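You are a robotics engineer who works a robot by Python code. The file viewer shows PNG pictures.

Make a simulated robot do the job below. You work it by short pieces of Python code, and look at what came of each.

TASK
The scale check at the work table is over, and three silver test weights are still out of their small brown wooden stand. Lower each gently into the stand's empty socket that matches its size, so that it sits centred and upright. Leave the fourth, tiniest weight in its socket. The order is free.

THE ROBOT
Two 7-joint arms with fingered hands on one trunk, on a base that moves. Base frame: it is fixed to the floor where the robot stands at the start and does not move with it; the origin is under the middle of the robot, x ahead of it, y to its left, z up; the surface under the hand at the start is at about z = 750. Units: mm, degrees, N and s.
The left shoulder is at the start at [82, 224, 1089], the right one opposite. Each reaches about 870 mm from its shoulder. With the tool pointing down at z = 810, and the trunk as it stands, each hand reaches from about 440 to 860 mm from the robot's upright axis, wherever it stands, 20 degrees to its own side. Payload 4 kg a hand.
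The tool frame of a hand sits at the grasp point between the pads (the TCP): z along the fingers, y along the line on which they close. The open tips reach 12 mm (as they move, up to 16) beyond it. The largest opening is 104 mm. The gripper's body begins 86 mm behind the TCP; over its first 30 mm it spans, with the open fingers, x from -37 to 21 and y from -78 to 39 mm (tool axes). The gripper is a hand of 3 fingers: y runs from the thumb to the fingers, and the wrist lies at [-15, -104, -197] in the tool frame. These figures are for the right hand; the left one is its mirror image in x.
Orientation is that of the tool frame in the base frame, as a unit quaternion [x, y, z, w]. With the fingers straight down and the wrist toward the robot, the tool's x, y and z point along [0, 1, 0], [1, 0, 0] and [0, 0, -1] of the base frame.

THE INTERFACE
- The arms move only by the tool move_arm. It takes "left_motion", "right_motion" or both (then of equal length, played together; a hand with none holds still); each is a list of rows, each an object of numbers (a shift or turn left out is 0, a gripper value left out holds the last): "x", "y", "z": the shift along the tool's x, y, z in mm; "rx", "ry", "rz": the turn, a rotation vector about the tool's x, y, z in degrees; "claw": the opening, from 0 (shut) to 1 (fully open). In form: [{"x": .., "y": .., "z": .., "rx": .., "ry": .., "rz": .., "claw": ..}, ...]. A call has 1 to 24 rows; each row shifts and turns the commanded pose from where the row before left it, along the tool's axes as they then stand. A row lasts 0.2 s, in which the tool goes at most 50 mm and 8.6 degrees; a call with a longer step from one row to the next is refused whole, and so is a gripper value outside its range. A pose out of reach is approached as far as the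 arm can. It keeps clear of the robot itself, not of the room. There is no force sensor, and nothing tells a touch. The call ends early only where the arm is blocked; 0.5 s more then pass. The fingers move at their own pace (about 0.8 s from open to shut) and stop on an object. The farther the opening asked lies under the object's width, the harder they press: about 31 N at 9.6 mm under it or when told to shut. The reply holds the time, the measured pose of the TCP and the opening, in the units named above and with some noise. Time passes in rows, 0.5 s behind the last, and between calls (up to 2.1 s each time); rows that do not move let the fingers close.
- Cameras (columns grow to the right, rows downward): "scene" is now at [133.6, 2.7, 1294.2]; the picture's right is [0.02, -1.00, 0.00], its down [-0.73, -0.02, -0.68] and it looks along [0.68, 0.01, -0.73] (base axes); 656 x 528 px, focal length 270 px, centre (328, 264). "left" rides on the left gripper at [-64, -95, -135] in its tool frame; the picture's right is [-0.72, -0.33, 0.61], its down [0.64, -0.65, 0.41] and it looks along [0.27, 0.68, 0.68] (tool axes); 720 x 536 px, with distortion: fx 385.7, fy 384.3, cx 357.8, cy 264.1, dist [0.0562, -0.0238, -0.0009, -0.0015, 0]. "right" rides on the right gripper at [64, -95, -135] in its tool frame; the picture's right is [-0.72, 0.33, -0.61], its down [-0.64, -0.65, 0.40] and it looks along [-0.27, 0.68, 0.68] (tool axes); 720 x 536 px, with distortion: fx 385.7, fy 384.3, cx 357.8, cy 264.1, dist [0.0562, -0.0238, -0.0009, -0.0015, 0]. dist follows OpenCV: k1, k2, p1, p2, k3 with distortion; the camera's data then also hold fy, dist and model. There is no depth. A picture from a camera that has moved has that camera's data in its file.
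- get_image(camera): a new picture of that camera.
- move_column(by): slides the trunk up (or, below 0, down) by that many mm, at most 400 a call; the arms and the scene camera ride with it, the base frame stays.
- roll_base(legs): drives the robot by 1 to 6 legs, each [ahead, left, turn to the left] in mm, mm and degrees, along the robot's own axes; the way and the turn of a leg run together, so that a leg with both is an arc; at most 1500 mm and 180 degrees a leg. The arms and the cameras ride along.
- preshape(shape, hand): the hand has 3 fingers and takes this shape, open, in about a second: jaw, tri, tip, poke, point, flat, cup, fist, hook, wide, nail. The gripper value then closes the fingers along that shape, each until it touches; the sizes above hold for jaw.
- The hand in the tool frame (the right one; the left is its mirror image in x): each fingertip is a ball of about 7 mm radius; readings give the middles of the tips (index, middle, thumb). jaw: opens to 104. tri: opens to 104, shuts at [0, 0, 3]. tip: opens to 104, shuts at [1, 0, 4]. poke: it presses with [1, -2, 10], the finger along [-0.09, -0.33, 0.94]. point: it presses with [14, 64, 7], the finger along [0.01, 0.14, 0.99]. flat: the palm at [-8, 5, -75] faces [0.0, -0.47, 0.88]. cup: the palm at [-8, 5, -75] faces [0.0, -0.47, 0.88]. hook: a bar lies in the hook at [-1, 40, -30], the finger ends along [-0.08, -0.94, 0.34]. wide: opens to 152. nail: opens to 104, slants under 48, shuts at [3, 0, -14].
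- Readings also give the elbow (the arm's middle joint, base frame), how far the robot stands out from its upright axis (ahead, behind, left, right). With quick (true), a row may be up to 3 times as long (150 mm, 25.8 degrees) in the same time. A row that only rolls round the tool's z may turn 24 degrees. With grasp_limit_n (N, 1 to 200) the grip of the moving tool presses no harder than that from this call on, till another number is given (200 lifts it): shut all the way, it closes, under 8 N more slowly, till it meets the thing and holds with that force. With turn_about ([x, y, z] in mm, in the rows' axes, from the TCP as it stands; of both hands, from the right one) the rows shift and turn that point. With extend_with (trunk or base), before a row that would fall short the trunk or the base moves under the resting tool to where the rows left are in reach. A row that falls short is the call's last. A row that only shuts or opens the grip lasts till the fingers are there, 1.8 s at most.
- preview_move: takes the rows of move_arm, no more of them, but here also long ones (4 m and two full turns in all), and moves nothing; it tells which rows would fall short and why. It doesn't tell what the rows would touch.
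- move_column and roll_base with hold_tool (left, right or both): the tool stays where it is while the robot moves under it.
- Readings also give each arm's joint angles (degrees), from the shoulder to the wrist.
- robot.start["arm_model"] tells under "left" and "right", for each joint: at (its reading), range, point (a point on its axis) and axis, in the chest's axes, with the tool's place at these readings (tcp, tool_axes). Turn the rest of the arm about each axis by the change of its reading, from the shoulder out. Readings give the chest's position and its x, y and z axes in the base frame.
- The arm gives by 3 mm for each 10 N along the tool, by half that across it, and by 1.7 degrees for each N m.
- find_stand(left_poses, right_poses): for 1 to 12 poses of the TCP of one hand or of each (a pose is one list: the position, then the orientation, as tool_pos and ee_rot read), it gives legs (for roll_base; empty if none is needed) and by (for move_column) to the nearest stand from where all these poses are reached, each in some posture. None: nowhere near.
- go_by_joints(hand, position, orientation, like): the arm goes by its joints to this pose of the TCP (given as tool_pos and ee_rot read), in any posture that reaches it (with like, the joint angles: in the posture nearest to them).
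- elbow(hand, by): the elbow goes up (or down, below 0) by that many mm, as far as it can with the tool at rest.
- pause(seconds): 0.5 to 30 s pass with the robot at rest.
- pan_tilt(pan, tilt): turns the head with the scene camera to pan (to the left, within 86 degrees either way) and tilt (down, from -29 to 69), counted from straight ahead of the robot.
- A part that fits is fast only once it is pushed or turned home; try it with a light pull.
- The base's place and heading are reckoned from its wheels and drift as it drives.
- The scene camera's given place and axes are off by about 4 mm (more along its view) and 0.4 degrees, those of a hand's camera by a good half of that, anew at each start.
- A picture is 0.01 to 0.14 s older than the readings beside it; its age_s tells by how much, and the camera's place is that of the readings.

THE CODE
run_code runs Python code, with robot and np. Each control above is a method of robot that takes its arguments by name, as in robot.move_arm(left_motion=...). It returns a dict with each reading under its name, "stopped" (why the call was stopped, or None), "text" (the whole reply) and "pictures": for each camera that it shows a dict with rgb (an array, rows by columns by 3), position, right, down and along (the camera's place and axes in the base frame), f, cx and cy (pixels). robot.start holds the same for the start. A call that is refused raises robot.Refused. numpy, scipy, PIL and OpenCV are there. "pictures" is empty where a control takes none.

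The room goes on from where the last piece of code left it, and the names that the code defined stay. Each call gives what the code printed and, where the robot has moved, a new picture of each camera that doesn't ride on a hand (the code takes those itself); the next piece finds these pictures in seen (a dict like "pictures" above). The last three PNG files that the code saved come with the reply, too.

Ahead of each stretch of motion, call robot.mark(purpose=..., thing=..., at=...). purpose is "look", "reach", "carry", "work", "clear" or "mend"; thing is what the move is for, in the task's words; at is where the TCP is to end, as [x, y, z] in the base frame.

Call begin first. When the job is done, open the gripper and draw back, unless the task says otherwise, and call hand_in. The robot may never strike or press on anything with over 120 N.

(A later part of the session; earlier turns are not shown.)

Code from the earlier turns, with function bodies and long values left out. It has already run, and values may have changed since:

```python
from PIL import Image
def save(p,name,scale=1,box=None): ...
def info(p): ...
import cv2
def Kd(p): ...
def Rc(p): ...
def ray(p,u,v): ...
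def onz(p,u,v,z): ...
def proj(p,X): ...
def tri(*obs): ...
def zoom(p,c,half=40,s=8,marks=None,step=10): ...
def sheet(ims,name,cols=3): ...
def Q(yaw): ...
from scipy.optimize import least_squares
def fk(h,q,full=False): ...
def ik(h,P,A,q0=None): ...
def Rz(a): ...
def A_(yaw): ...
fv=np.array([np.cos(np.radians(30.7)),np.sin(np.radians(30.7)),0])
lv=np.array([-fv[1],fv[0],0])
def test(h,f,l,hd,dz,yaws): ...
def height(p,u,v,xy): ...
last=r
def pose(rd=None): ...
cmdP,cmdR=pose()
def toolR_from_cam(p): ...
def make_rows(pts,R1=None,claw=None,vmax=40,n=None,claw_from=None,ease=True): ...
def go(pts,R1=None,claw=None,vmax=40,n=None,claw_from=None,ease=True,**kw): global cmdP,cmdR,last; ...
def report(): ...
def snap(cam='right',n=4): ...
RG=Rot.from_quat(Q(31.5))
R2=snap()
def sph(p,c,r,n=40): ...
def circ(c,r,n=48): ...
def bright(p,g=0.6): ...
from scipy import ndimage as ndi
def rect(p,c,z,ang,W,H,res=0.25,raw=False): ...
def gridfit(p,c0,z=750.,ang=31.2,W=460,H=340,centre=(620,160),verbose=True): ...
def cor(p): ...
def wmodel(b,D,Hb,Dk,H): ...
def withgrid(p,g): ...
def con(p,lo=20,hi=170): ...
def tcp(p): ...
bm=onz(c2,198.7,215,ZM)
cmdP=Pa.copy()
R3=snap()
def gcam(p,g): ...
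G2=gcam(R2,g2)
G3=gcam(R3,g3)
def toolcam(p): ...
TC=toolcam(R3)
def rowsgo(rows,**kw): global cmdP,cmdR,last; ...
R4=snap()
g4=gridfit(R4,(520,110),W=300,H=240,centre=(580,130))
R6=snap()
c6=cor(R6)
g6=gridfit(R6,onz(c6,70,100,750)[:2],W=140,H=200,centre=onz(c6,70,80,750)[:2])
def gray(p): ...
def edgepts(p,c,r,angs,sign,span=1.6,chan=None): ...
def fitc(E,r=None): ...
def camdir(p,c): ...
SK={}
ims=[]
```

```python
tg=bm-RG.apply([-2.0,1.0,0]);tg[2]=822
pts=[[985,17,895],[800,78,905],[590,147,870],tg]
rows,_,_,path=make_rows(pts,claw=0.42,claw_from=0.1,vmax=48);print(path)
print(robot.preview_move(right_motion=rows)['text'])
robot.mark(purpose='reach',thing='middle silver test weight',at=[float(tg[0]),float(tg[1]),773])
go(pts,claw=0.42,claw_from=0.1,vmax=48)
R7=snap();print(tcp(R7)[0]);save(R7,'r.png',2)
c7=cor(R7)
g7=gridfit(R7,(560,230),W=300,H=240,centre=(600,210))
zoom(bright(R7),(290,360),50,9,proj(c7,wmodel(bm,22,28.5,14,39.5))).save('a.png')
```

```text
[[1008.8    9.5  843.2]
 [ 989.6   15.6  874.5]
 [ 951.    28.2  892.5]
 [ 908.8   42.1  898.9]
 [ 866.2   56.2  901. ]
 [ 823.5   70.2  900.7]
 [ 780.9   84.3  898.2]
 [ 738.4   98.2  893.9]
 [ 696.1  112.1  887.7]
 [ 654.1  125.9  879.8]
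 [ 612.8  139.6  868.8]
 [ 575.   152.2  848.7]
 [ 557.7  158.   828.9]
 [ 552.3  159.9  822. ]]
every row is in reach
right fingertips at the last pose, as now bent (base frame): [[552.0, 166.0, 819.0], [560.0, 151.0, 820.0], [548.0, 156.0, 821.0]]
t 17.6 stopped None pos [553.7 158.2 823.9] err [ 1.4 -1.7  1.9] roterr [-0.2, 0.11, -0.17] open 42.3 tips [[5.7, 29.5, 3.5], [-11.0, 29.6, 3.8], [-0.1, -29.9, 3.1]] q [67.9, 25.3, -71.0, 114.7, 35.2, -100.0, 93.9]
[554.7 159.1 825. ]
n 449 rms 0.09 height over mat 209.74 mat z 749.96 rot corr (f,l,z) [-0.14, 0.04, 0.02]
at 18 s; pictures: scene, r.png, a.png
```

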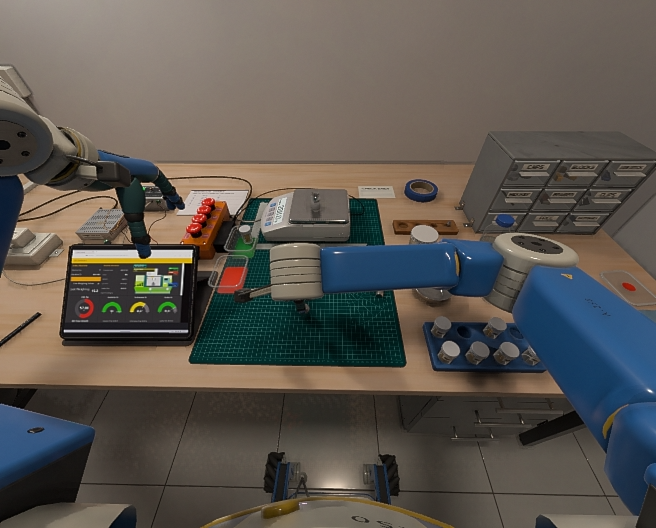

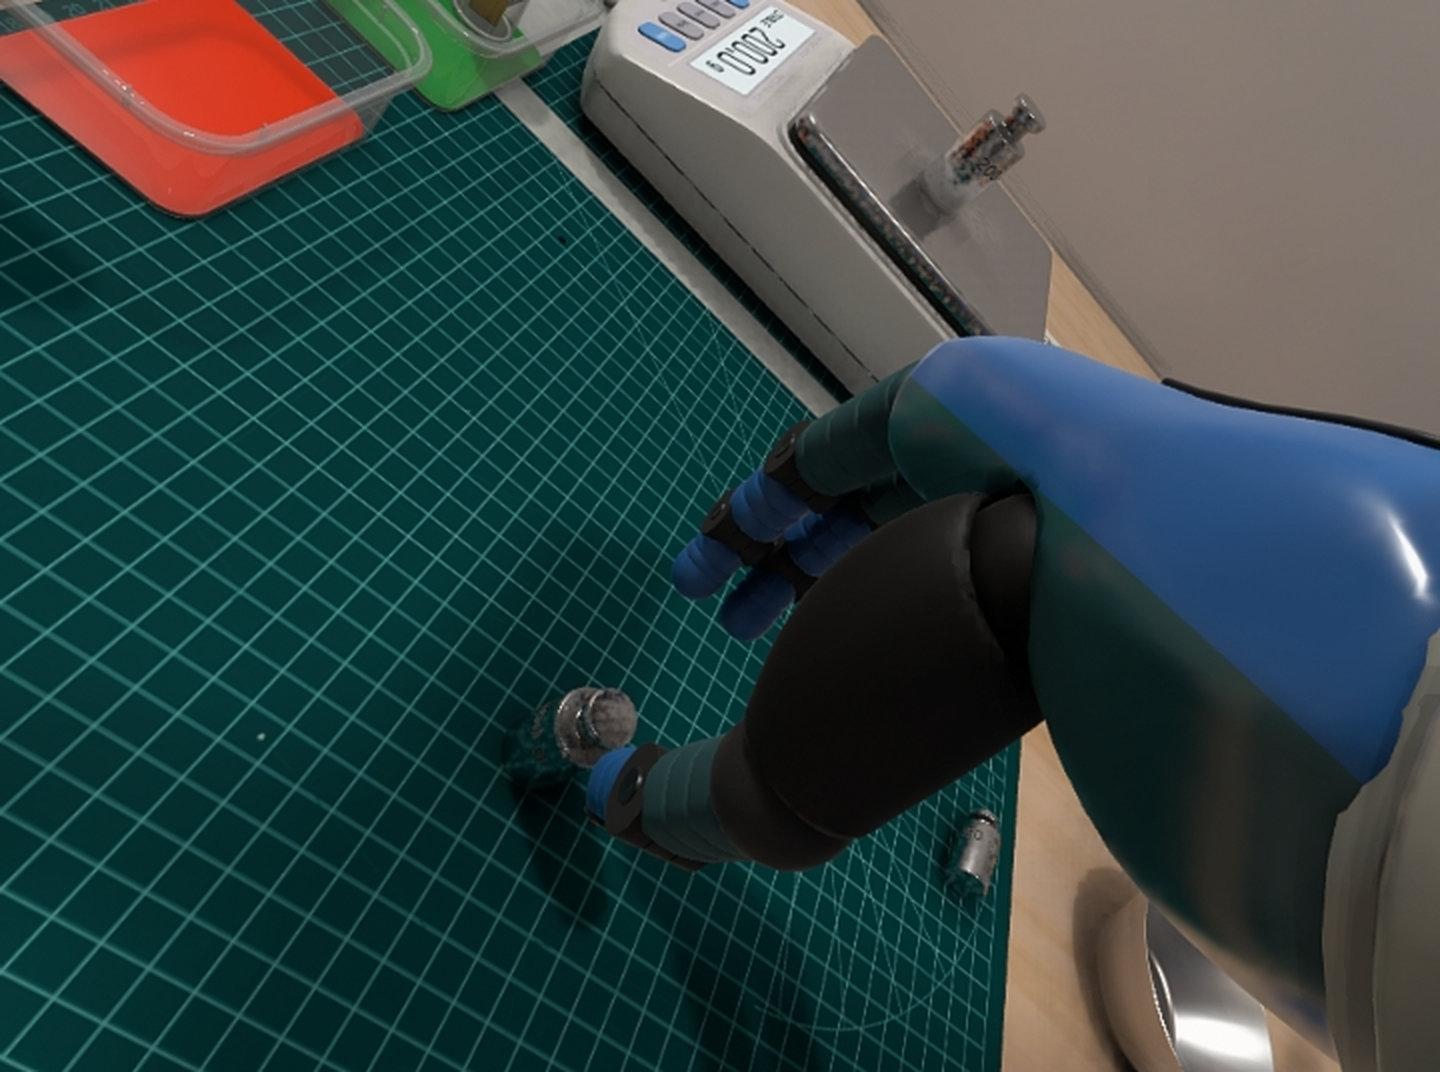

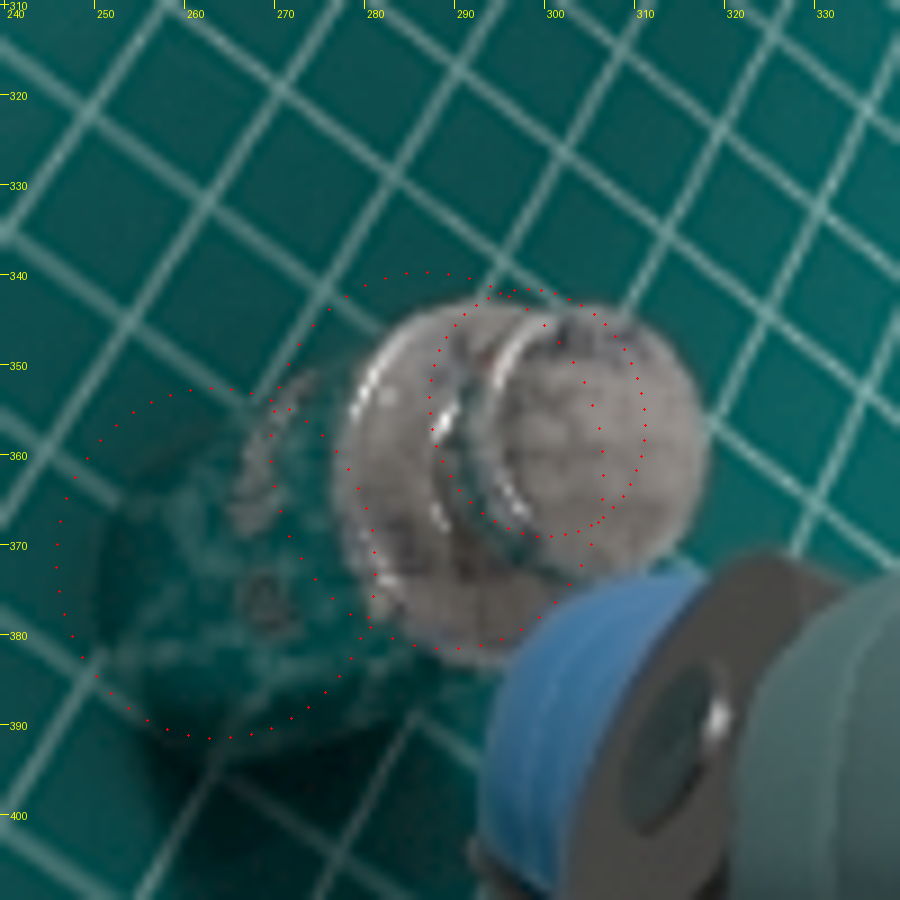

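```python
# common mat frame: G2's lattice
fg=np.array([np.cos(np.radians(31.2)),np.sin(np.radians(31.2)),0]);lg=np.array([-fg[1],fg[0],0])
def gridfit2(p,c0,centre,W=300,H=240):
    return gridfit(p,c0,W=W,H=H,centre=centre)
DOT=onz(G2,124/2-.25,357/2-.25,750)
def anchor(G,uv):
    q=dict(G);q['position']=np.array(G['position'])+DOT-onz(G,*uv,750);return q
def dotc(p,u,v):
    g=gray(p)[int(v)-3:int(v)+5,int(u)-3:int(u)+5];g=np.maximum(g-(g.min()+.4*(g.max()-g.min())),0);c=ndi.center_of_mass(g);return int(u)-3+c[1],int(v)-3+c[0]
DOT=onz(G2,*dotc(R2,62,178),750)
A2=G2;A3=anchor(G3,dotc(R3,77,94));A4=anchor(gcam(R4,g4),dotc(R4,74,91));A7=anchor(gcam(R7,g7),dotc(R7,130.5,368))
for A,p in ((A2,R2),(A3,R3),(A4,R4),(A7,R7)):print(A['position']-cor(p)['position'])
sheet([zoom(bright(R2),(208,200),45,7),zoom(bright(R3),(255,132),45,7),zoom(bright(R7),(285,368),45,7),zoom(bright(R7),(488,428),30,10),zoom(bright(R7),(492,75),40,8)],'a.png',3)
```

```text
[-2.   2.4  0. ]
[-1.5  3.3 -0.5]
[-2.2  3.1 -1.9]
[-3.1  2.7 -1. ]
at 18 s; pictures: a.png
```

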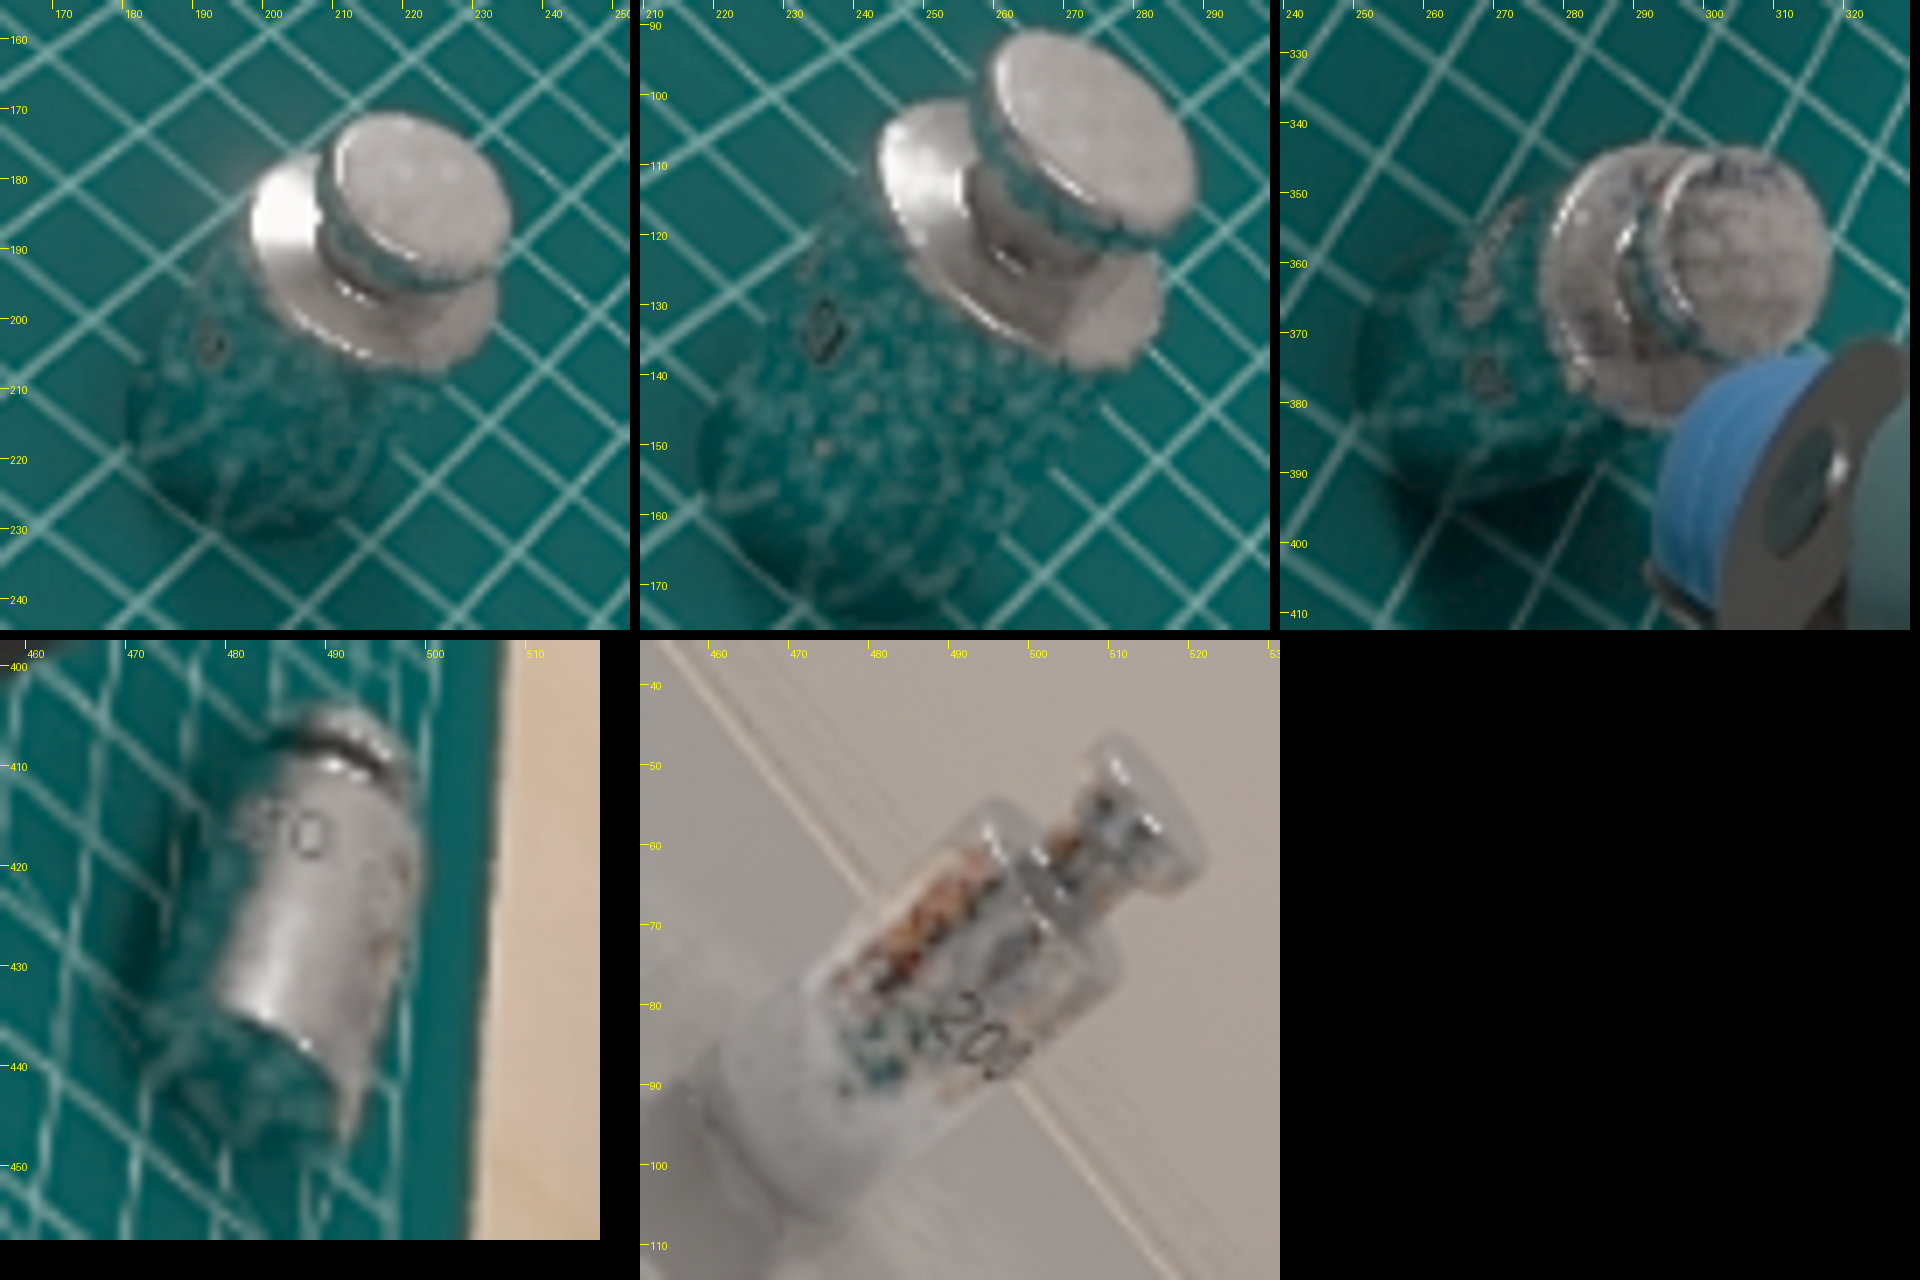

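```python
np.set_printoptions(precision=2,suppress=True)
X,e=tri((A2,222.8,182),(A3,273.8,104.3),(A7,306,358.3));print('mid knob top',X,e)
Xs,e=tri((A2,290,365.5),(A3,361.8,332.3));print('small knob top (old)',Xs,e)
bM=np.r_[X[:2],750]
sheet([zoom(bright(p),c,45,7,proj(A,wmodel(bM,22,29.5,14,X[2]-750))) for p,A,c in((R2,A2,(208,200)),(R3,A3,(255,132)),(R7,A7,(285,368)))],'a.png',3)
def intool(A,Xw): return TC['position']+Rc(TC).T@(Rc(A)@(np.array(Xw)-A['position']))
print('mid base in tool',intool(A7,bM),'top',intool(A7,X))
```

```text
mid knob top [550.86 159.   792.57] [0.2, 0.3, 0.2]
small knob top (old) [548.1   49.35 781.07] [0.3, 0.3]
mid base in tool [-2.08 -2.18 74.02] top [-2.16 -2.14 31.46]
at 18 s; pictures: a.png
```

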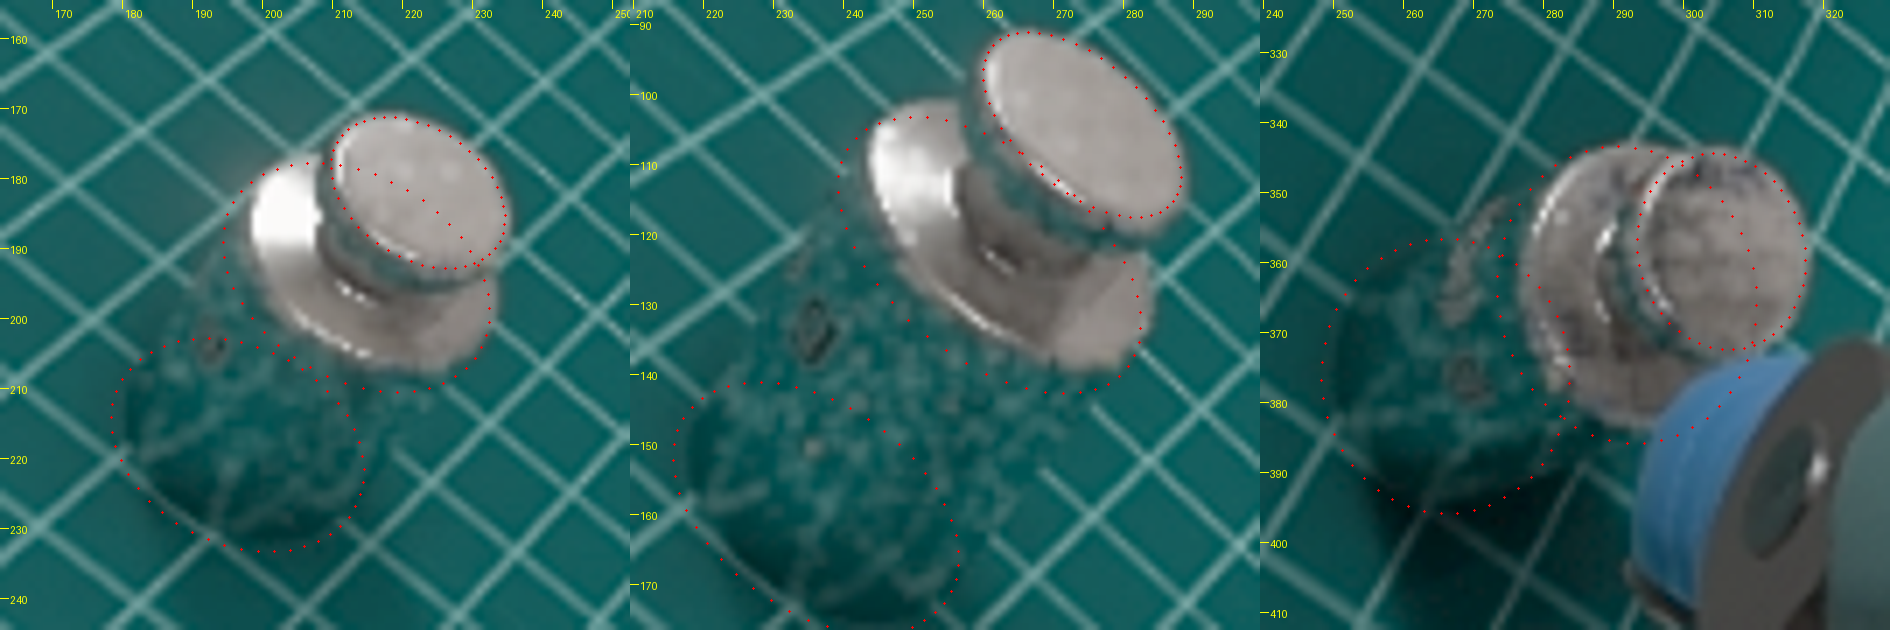

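```python
d=np.array([0.4,-3.0,50.5])
tg=cmdP+cmdR.apply(d)
go([tg+[0,0,28],tg],claw=0.34,claw_from=0.42,vmax=20)
R8=snap();g8=gridfit2(R8,(560,230),(600,210));G8=gcam(R8,g8)
def align(G,ref,shift0):
    """snap G's lattice on the common mat frame, near cor(p)+shift0"""
    return G
def finddot(p,G):
    uv=proj(G,DOT)[0];g=gray(p);u,v=int(uv[0]),int(uv[1]);w=ndi.gaussian_filter(np.asarray(p['rgb'],float)[...,0],1)[v-14:v+15,u-14:u+15];j,i=np.unravel_index(w.argmax(),w.shape);return dotc(p,u-14+i,v-14+j)
A8=anchor(G8,finddot(R8,G8));print(A8['position']-cor(R8)['position'])
print('base in tool',intool(A8,bM),'top',intool(A8,X))
zoom(bright(R8),(340,345),70,7,proj(A8,wmodel(bM+[0,0,1.5],22,29.5,14,X[2]-751.5))).save('a.png')
```

```text
t 19.0 stopped None pos [550.2 158.7 772.1] err [0.71 0.03 0.6 ] roterr [-0.2, 0.11, -0.17] open 36.2 tips [[6.2, 25.8, 4.2], [-11.2, 26.1, 4.8], [0.6, -26.0, 3.0]] q [64.3, 24.1, -76.3, 111.7, 29.9, -95.6, 95.6]
n 410 rms 0.11 height over mat 157.72 mat z 749.78 rot corr (f,l,z) [-0.19, -0.03, -0.07]
[-3.08  3.25 -0.79]
base in tool [-3.5   0.64 21.94] top [ -3.58   0.64 -20.63]
at 19 s; pictures: scene, a.png
```

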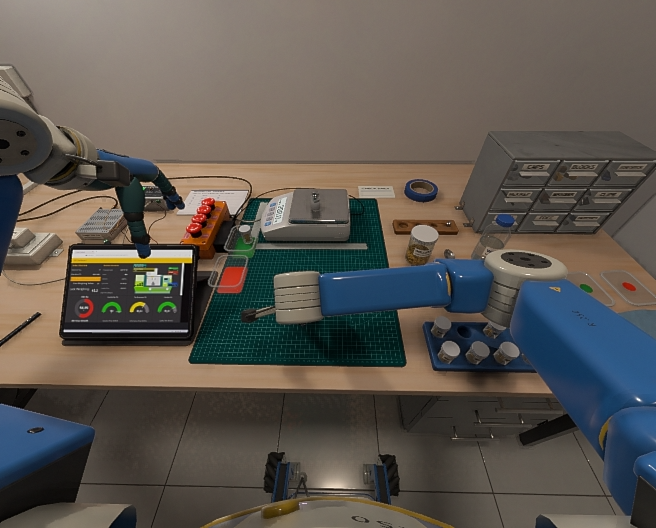

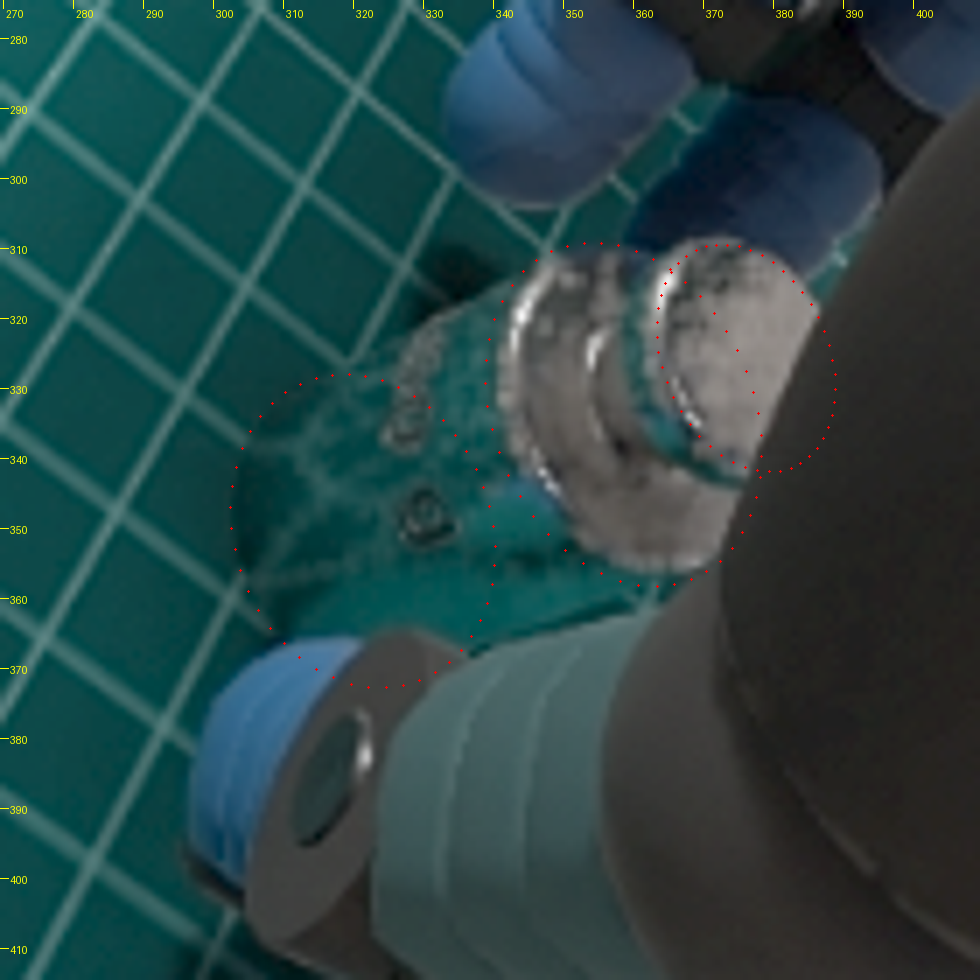

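```python
rowsgo([{'x':-0.7,'z':-1.2,'claw':0.28},{'claw':0.0},{},{}],grasp_limit_n=12)
def circum(t):
    t=np.array(t)[:,:2];A=np.c_[2*t,np.ones(3)];s=np.linalg.solve(A,(t**2).sum(1));return s[:2],np.sqrt(s[2]+s[0]**2+s[1]**2)
print(circum(last['right_fingertips']))
R9=snap()
robot.mark(purpose='carry',thing='middle silver test weight',at=[996,44,779])
rowsgo([{'z':-2},{'z':-4}]+[{}]*3)
print(circum(last['right_fingertips']))
R10=snap()
sheet([zoom(bright(p,.55),(345,340),56,8) for p in (R9,R10)],'a.png',2)
```

```text
t 21.1 stopped None pos [550.2 158.  772.7] err [ 0.35 -0.08  0.  ] roterr [-0.2, 0.11, -0.17] open 15.2 tips [[6.2, 10.7, 4.4], [-12.3, 11.8, 4.0], [0.1, -16.1, 2.6]] q [64.3, 24.2, -76.2, 111.9, 29.9, -95.7, 95.6]
(array([-3.79, -1.12]), np.float64(15.474399407564894))
t 22.3 stopped None pos [550.3 157.8 780.2] err [ 0.45 -0.28  1.5 ] roterr [-0.1, 0.06, -0.07] open 13.1 tips [[5.5, 10.5, 5.1], [-11.0, 12.8, 3.8], [0.1, -16.1, 2.6]] q [64.7, 24.4, -75.4, 112.6, 30.6, -96.5, 95.4]
(array([-4.56, -1.31]), np.float64(15.508770908931611))
at 22 s; pictures: scene, a.png
```

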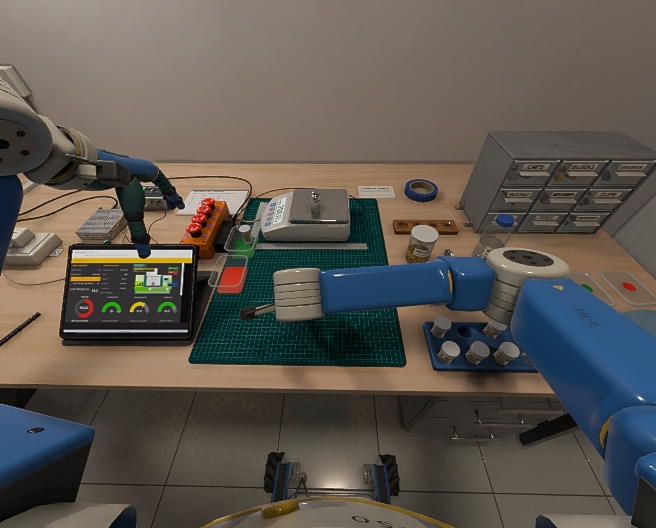

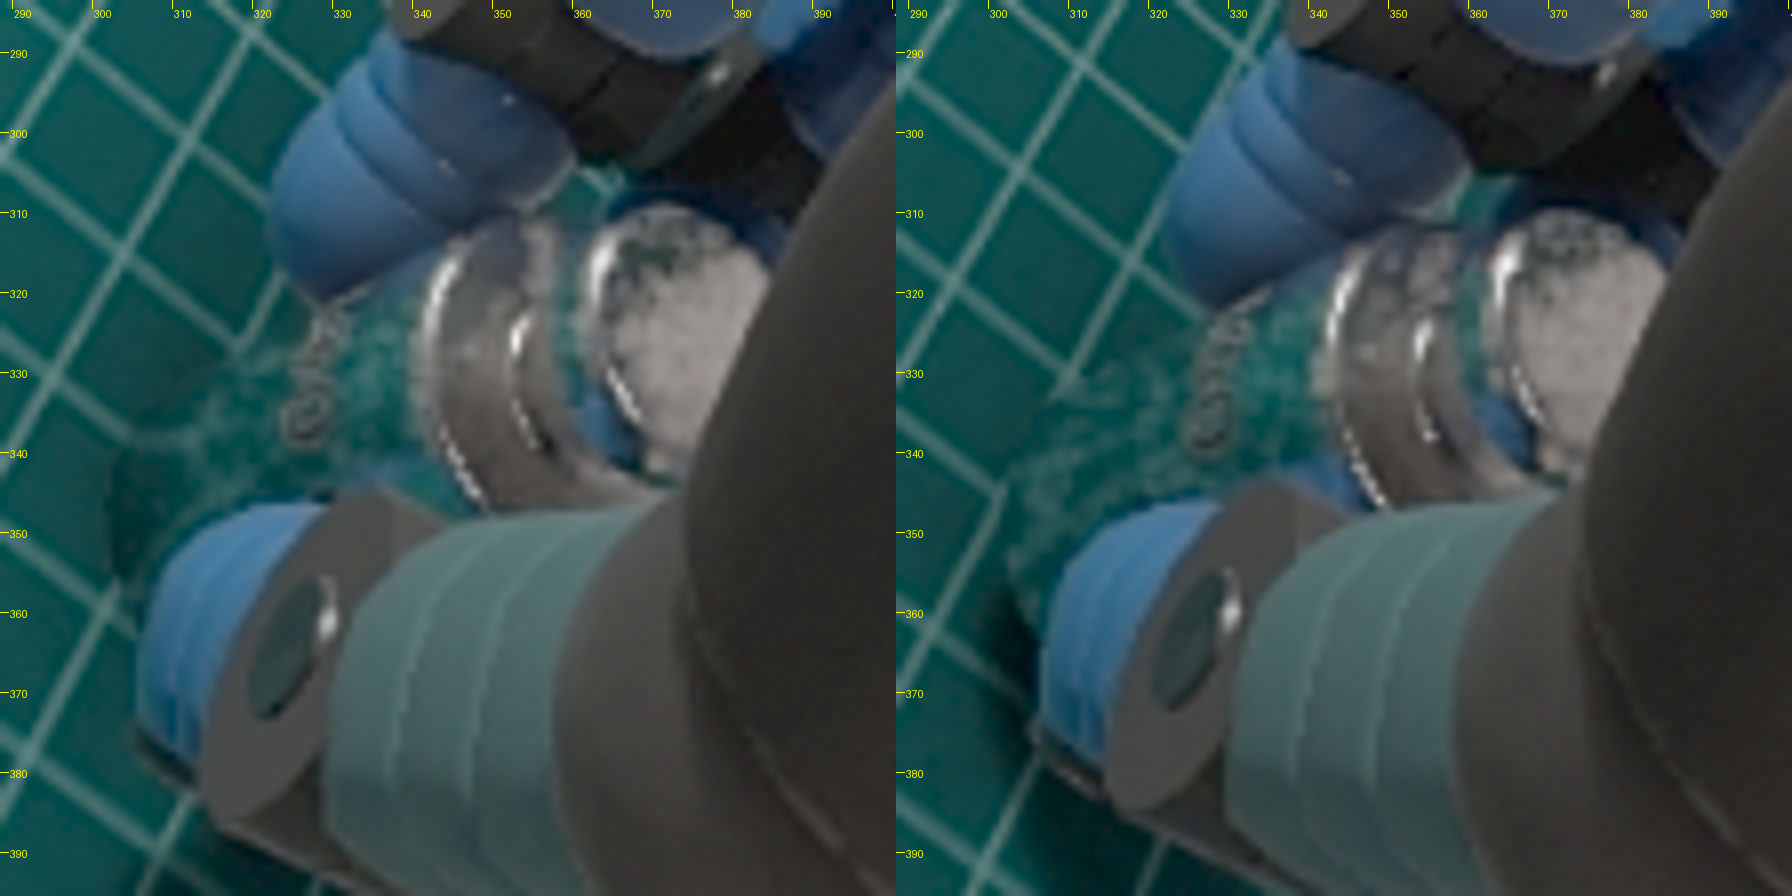

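```python
last=robot.pause(seconds=2.0);report();print(circum(last['right_fingertips']))
R11=snap()
sheet([zoom(bright(p,.55),(345,340),56,8) for p in (R10,R11)],'a.png',2)
def shift(p,q,box):
    a=gray(p).astype(np.float32);b=gray(q).astype(np.float32);u0,v0,u1,v1=box
    T=a[v0:v1,u0:u1];s=ndi.zoom(b[v0-6:v1+6,u0-6:u1+6],1,order=1)
    r=cv2.matchTemplate(s,T,cv2.TM_CCOEFF_NORMED);j,i=np.unravel_index(r.argmax(),r.shape)
    if not(0<i<12 and 0<j<12): return i-6,j-6,r.max()
    dx=.5*(r[j,i-1]-r[j,i+1])/(r[j,i-1]-2*r[j,i]+r[j,i+1]);dy=.5*(r[j-1,i]-r[j+1,i])/(r[j-1,i]-2*r[j,i]+r[j+1,i])
    return np.array([i-6+dx,j-6+dy,r.max()])
for a,b in ((R8,R9),(R9,R10),(R10,R11)):
    print('weight',shift(a,b,(338,312,374,342)),'text',shift(a,b,(321,324,335,341)),'index',shift(a,b,(320,290,345,316)),'thumb',shift(a,b,(312,350,340,385)))
```

```text
t 24.3 stopped None pos [550.2 157.8 780.1] err [ 0.35 -0.28  1.4 ] roterr [-0.1, 0.06, -0.07] open 13.5 tips [[5.5, 10.5, 5.1], [-11.0, 12.8, 3.8], [0.5, -16.8, 1.9]] q [64.7, 24.4, -75.4, 112.5, 30.6, -96.5, 95.4]
(array([-4.62, -1.75]), np.float64(15.892181876785623))
weight [-0.91  0.84  0.88] text [-0.59  0.47  0.72] index [-4.4  -2.67  0.28] thumb (np.int64(-2), np.int64(-6), np.float32(0.03728439))
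weight [1.02 0.49 0.89] text [0.51 0.8  0.65] index [-0.33  0.91  0.78] thumb [ 0.92 -1.03  0.98]
weight [-1.02 -1.43  0.86] text [-0.75 -0.91  0.79] index [ 0.1  -0.26  0.96] thumb [-0.23 -1.06  0.97]
at 24 s; pictures: scene, a.png
```

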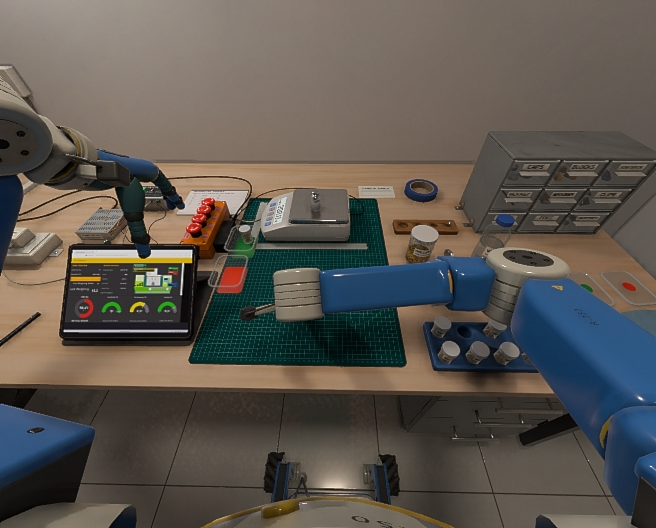

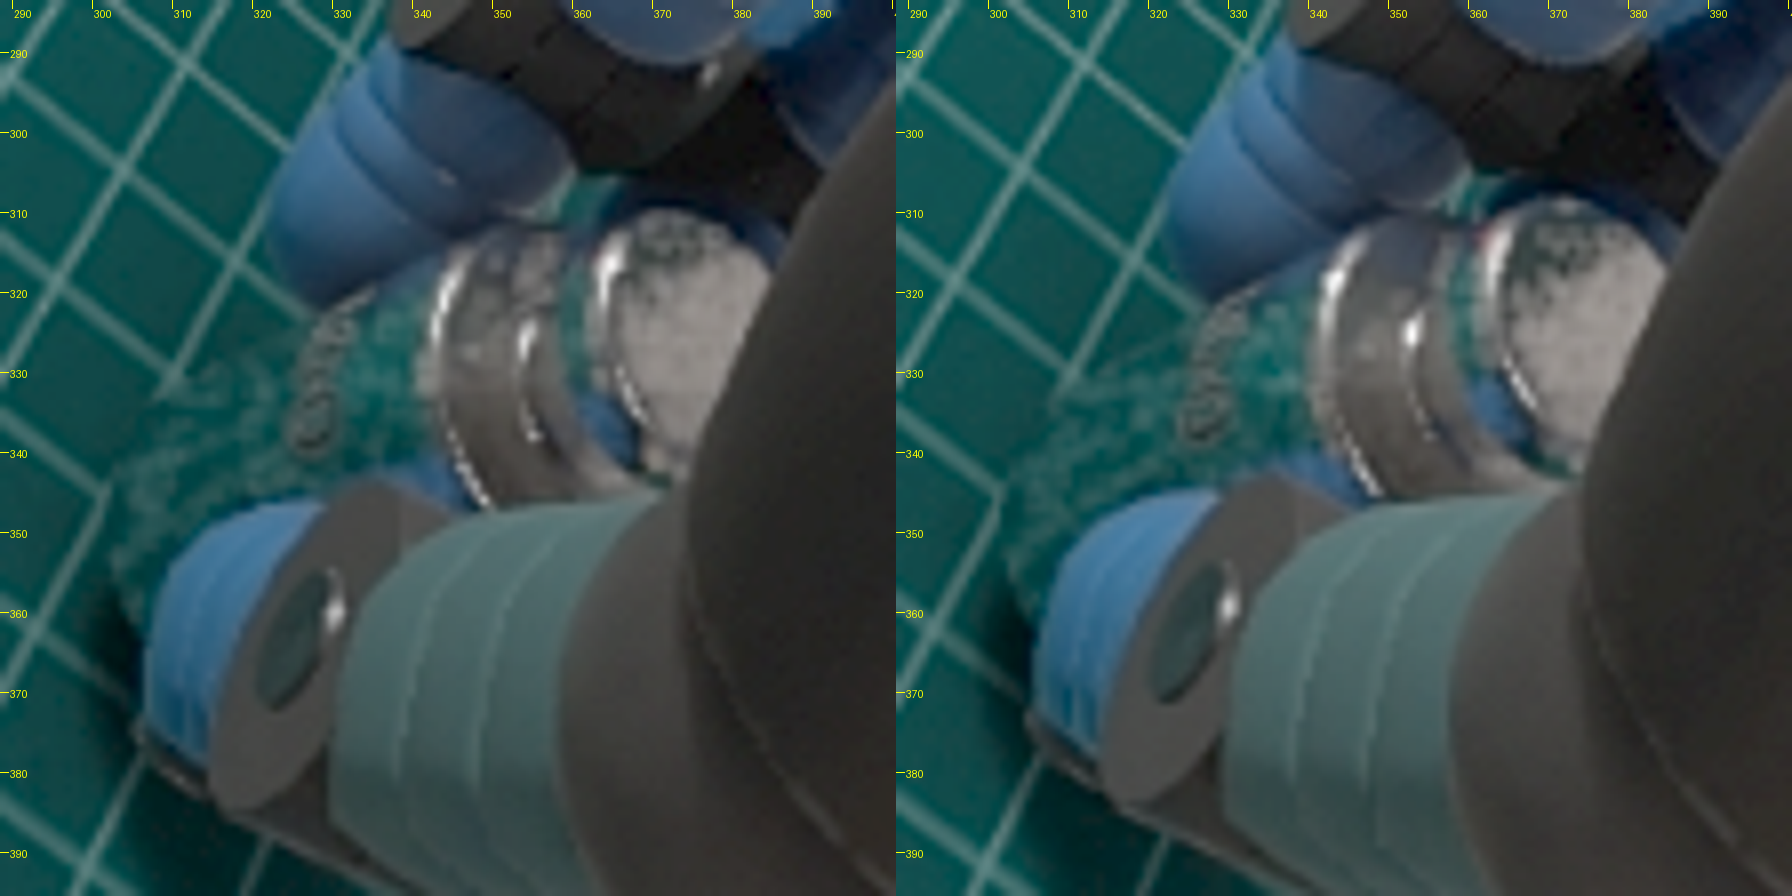

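```python
g9=gridfit2(R9,(560,230),(600,210));G9=gcam(R9,g9);A9=anchor(G9,finddot(R9,G9))
print('mid in tool at R9 if unmoved',intool(A9,bM),intool(A9,X), proj(A9,X)-proj(A8,X))
def FL(f,l,z): return f*fv+l*lv+np.array([0,0,z])
tg=np.r_[SK['s2'][:2],815]-RG.apply([-3.0,0.3,0])
pts=[FL(570,-165,808),FL(680,-295,815),FL(810,-365,818),FL(875,-430,818),tg]
rows,_,_,path=make_rows(pts,vmax=36);print(np.c_[path@fv,path@lv,path[:,2]].round())
print(robot.preview_move(right_motion=rows)['text'])
go(pts,vmax=36);print(circum(last['right_fingertips']))
R12=snap();save(R12,'r.png',2);print(tcp(R12)[0])
print('weight',shift(R11,R12,(338,312,374,342)))
zoom(bright(R12,.6),(325,345),75,7).save('a.png')
```

```text
n 420 rms 0.11 height over mat 158.61 mat z 749.39 rot corr (f,l,z) [-0.16, 0.05, 0.06]
mid in tool at R9 if unmoved [-3.38  1.02 22.81] [ -3.45   1.03 -19.75] [[-1.29 -0.3 ]]
[[ 558. -150.  786.]
 [ 572. -168.  802.]
 [ 594. -194.  808.]
 [ 616. -220.  811.]
 [ 639. -246.  812.]
 [ 663. -270.  814.]
 [ 689. -293.  815.]
 [ 717. -313.  816.]
 [ 746. -331.  817.]
 [ 776. -348.  817.]
 [ 805. -366.  818.]
 [ 832. -387.  818.]
 [ 856. -412.  818.]
 [ 874. -441.  817.]
 [ 878. -461.  816.]
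 [ 878. -468.  815.]]
every row is in reach
right fingertips at the last pose, as now bent (base frame): [[1000.0, 56.0, 812.0], [1011.0, 43.0, 812.0], [980.0, 38.0, 814.0]]
t 28.7 stopped None pos [994.4  45.6 816.3] err [ 0.3  -0.69  1.3 ] roterr [-0.1, 0.06, 0.09] open 13.6 tips [[5.5, 10.5, 5.1], [-11.0, 12.8, 3.8], [0.5, -16.8, 1.9]] q [68.5, 42.6, -61.2, 51.3, 63.9, -51.7, 25.9]
(array([-4.62, -1.75]), np.float64(15.892181876785623))
[994.94  45.12 815.92]
weight [-0.02  0.17  0.55]
at 29 s; pictures: scene, r.png, a.png
```

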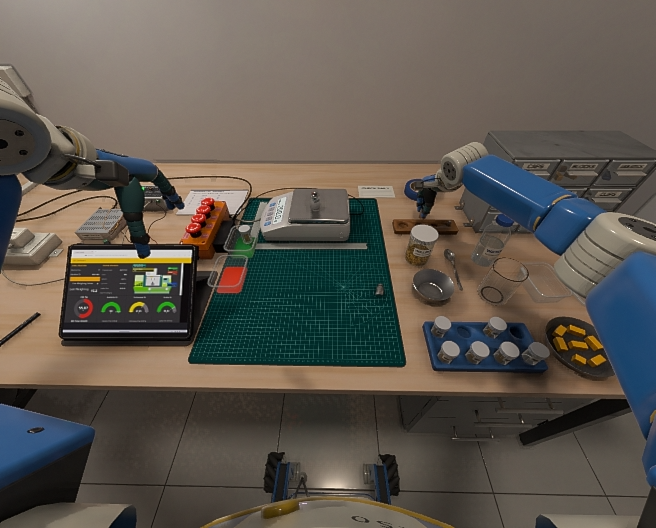

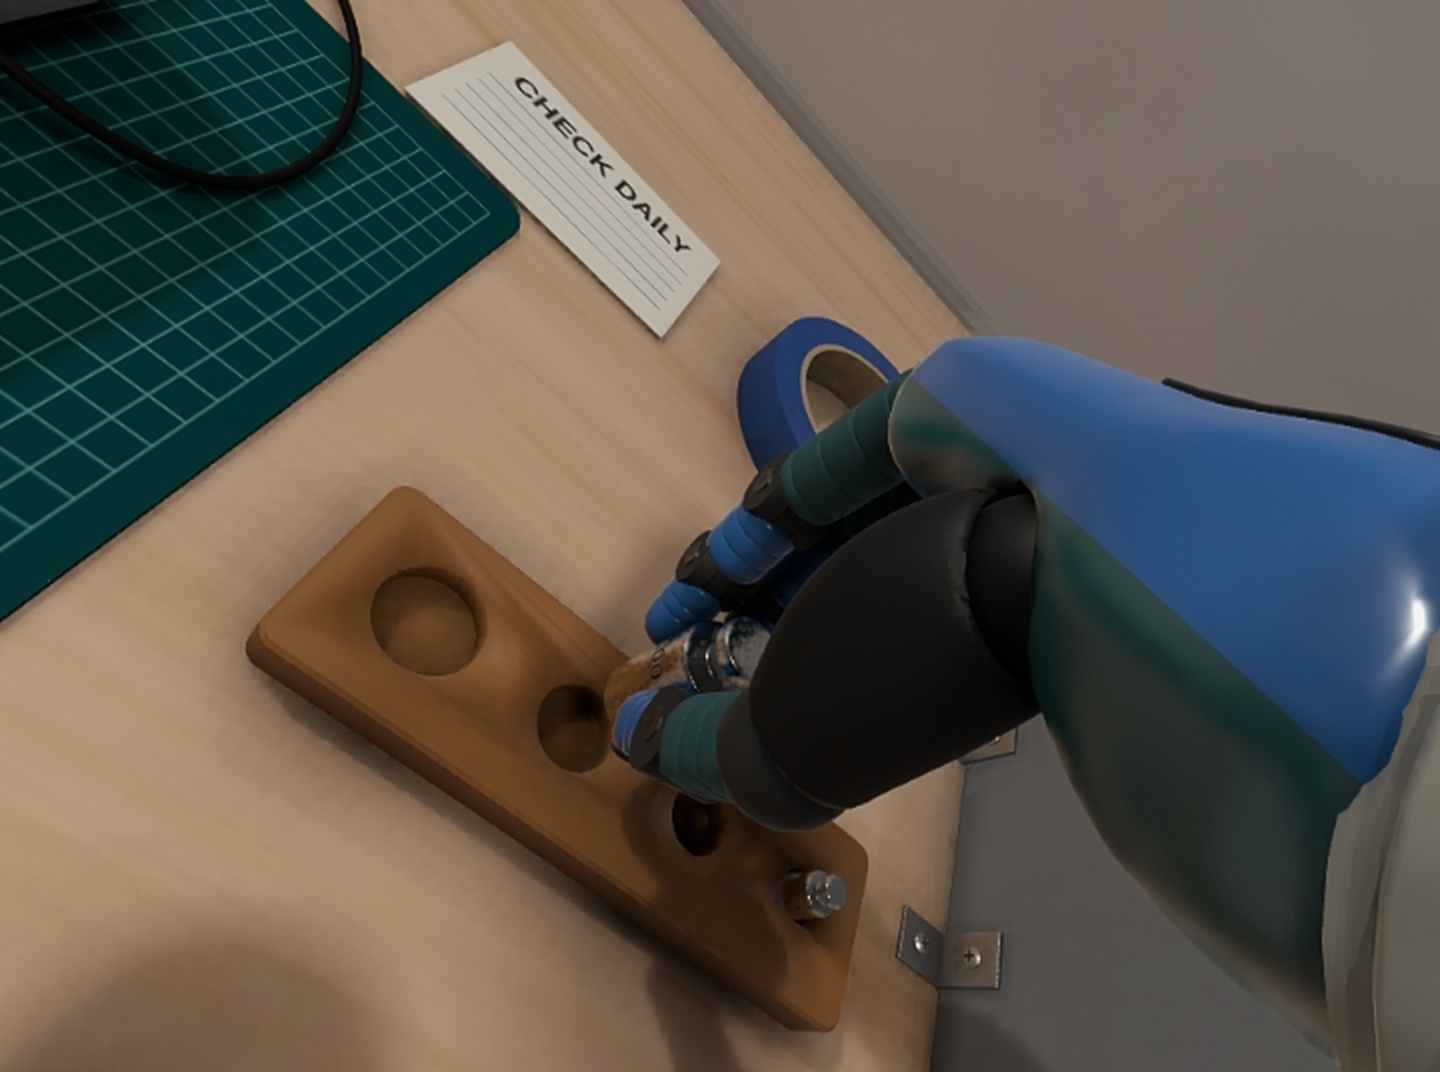

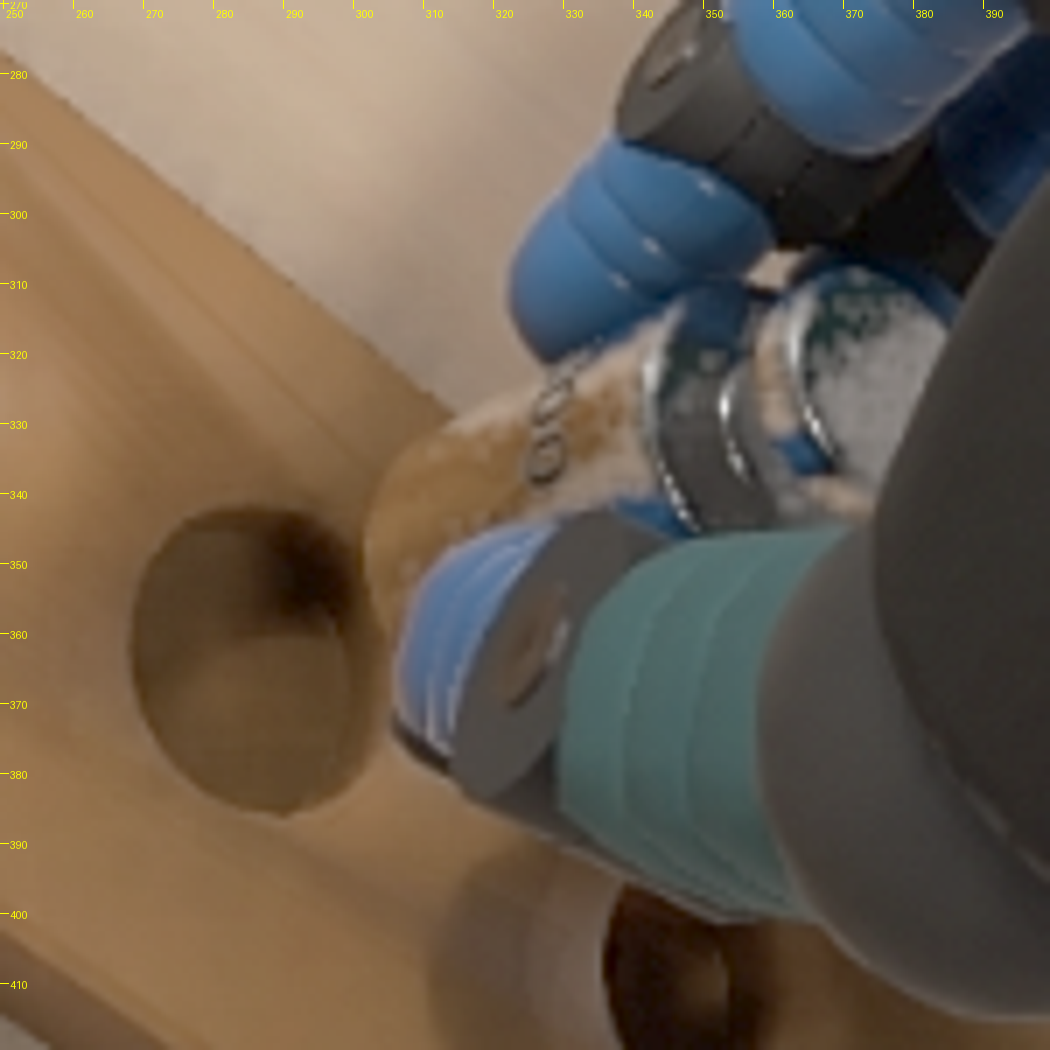

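```python
c12=cor(R12)
g12=gridfit(R12,onz(c12,90,150,750)[:2],W=160,H=220,centre=onz(c12,100,110,750)[:2])
G6=gcam(R6,g6);G12=gcam(R12,g12)
def lat(G,uv,g):
    return onz(G,*uv,750)
# lattice anchor: corner of the grid
k6=onz(G6,382.5/2-.25,153/2-.25,750);k12=onz(G12,489.5/2-.25,213/2-.25,750);print(k6,k12)
def phase(G,c,half=30):
    im=rect(G,c,750,31.2,2*half,2*half,0.1).astype(float)[...,1];n=im.shape[0];a=(np.arange(n)-(n-1)/2)*.1
    out=[]
    for ax in (0,1):
        pr=im.mean(ax);pr=pr-pr.mean();z=sum((pr*np.hanning(n)*np.exp(-2j*np.pi*a/10)).sum() for _ in [0]);out.append(-np.angle(z)*10/(2*np.pi))
    return np.array([c[0],c[1],750])-out[0]*lg-out[1]*fg
cc=k6-65*fg+25*lg
p6=phase(G6,cc,22);p12=phase(G12,p6+(k12-k6),22);print(p6,p12,p6-p12,k6-k12)
B6=G6;B12=dict(G12);B12['position']=G12['position']+(p6-p12)
print('B-cor',B6['position']-c6['position'],B12['position']-c12['position'])
def rim(G,c,r,z,lo=-80,hi=80,span=1.5):
    c=np.array([c[0],c[1],z],float)
    for sp in (span*1.6,span*.7):
        a0=camdir(G,c);E=edgepts(G,c,r,a0+np.arange(lo,hi+1,4),+1,span=sp);xr,sd=fitc(E,r);c[:2]=xr[:2]
    return c,fitc(E)[0][2],sd
d6=B6['position']-c6['position']
for z in (763,765,767,769):
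  for nm in ('s1','s2'):
    uvA=proj(c6,[*SK[nm][:2],766])[0];uvB={'s1':(213,309),'s2':(287,363.5)}[nm]
    a=rim(B6,onz(B6,*uvA,z),SK[nm][2],z);b=rim(B12,onz(B12,*uvB,z),SK[nm][2],z)
    print(z,nm,a[0],round(a[1],2),round(a[2],2),'diff',b[0]-a[0],round(b[1],2),round(b[2],2))
```

```text
n 106 rms 0.04 height over mat 201.66 mat z 749.04 rot corr (f,l,z) [-0.16, 0.11, -0.1]
[1060.16  228.82  750.  ] [1060.53  227.71  750.  ]
[990.25 210.46 750.  ] [990.15 208.71 750.  ] [0.1  1.76 0.  ] [-0.37  1.11  0.  ]
B-cor [-0.54  3.24 -1.32] [-1.23  3.75 -0.04]
763 s1 [971.01  88.63 763.  ] 15.09 0.07 diff [ 0.04 -0.13  0.  ] 15.09 0.07
763 s2 [995.72  47.31 763.  ] 12.31 0.12 diff [ 0.11 -0.1   0.  ] 12.36 0.14
765 s1 [970.44  88.04 765.  ] 14.94 0.06 diff [-0.18  0.13  0.  ] 14.96 0.07
765 s2 [994.91  47.03 765.  ] 12.18 0.09 diff [-0.16  0.25  0.  ] 12.21 0.11
767 s1 [969.86  87.44 767.  ] 14.79 0.09 diff [-0.38  0.42  0.  ] 14.8 0.09
767 s2 [994.1   46.75 767.  ] 12.05 0.07 diff [-0.42  0.58  0.  ] 12.05 0.08
769 s1 [969.29  86.83 769.  ] 14.62 0.14 diff [-0.61  0.73  0.  ] 14.64 0.13
769 s2 [993.3   46.46 769.  ] 11.93 0.07 diff [-0.69  0.92  0.  ] 11.93 0.08
at 29 s; pictures: none, as the robot has not moved
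```

```python
ZS=763.8
s2,_,_=rim(B12,onz(B12,287,363.5,ZS),12.25,ZS);s1,_,_=rim(B12,onz(B12,213,309,ZS),15.05,ZS);print(s1,s2)
print('socket in tool',intool(B12,s2),' vertical in tool',intool(B12,s2+[0,0,-10])-intool(B12,s2))
def tmodel(b,D,hs,ax=(0,0,-1),n=60):
    ax=np.array(ax,float);ax/=np.linalg.norm(ax);e1=np.cross(ax,[0.3,1,0.1]);e1/=np.linalg.norm(e1);e2=np.cross(ax,e1);t=np.linspace(0,2*np.pi,n,endpoint=False)
    return np.vstack([np.array(b)+h*ax+d/2*(np.outer(np.cos(t),e1)+np.outer(np.sin(t),e2)) for d,h in zip(D,hs)])
wb=np.array([-3.7,0.7,22.8])
sheet([zoom(con(R12,10,170),(340,335),48,10,proj(TC,tmodel(wb,[22,22,14],[1.5,31,42.5]))),zoom(con(R12,10,170),(320,345),24,20)],'a.png',2)
```

```text
[970.79  88.38 763.8 ] [995.7   47.24 763.8 ]
socket in tool [-2.37  1.09 51.92]  vertical in tool [ 0.01  0.01 10.  ]
at 29 s; pictures: a.png
```

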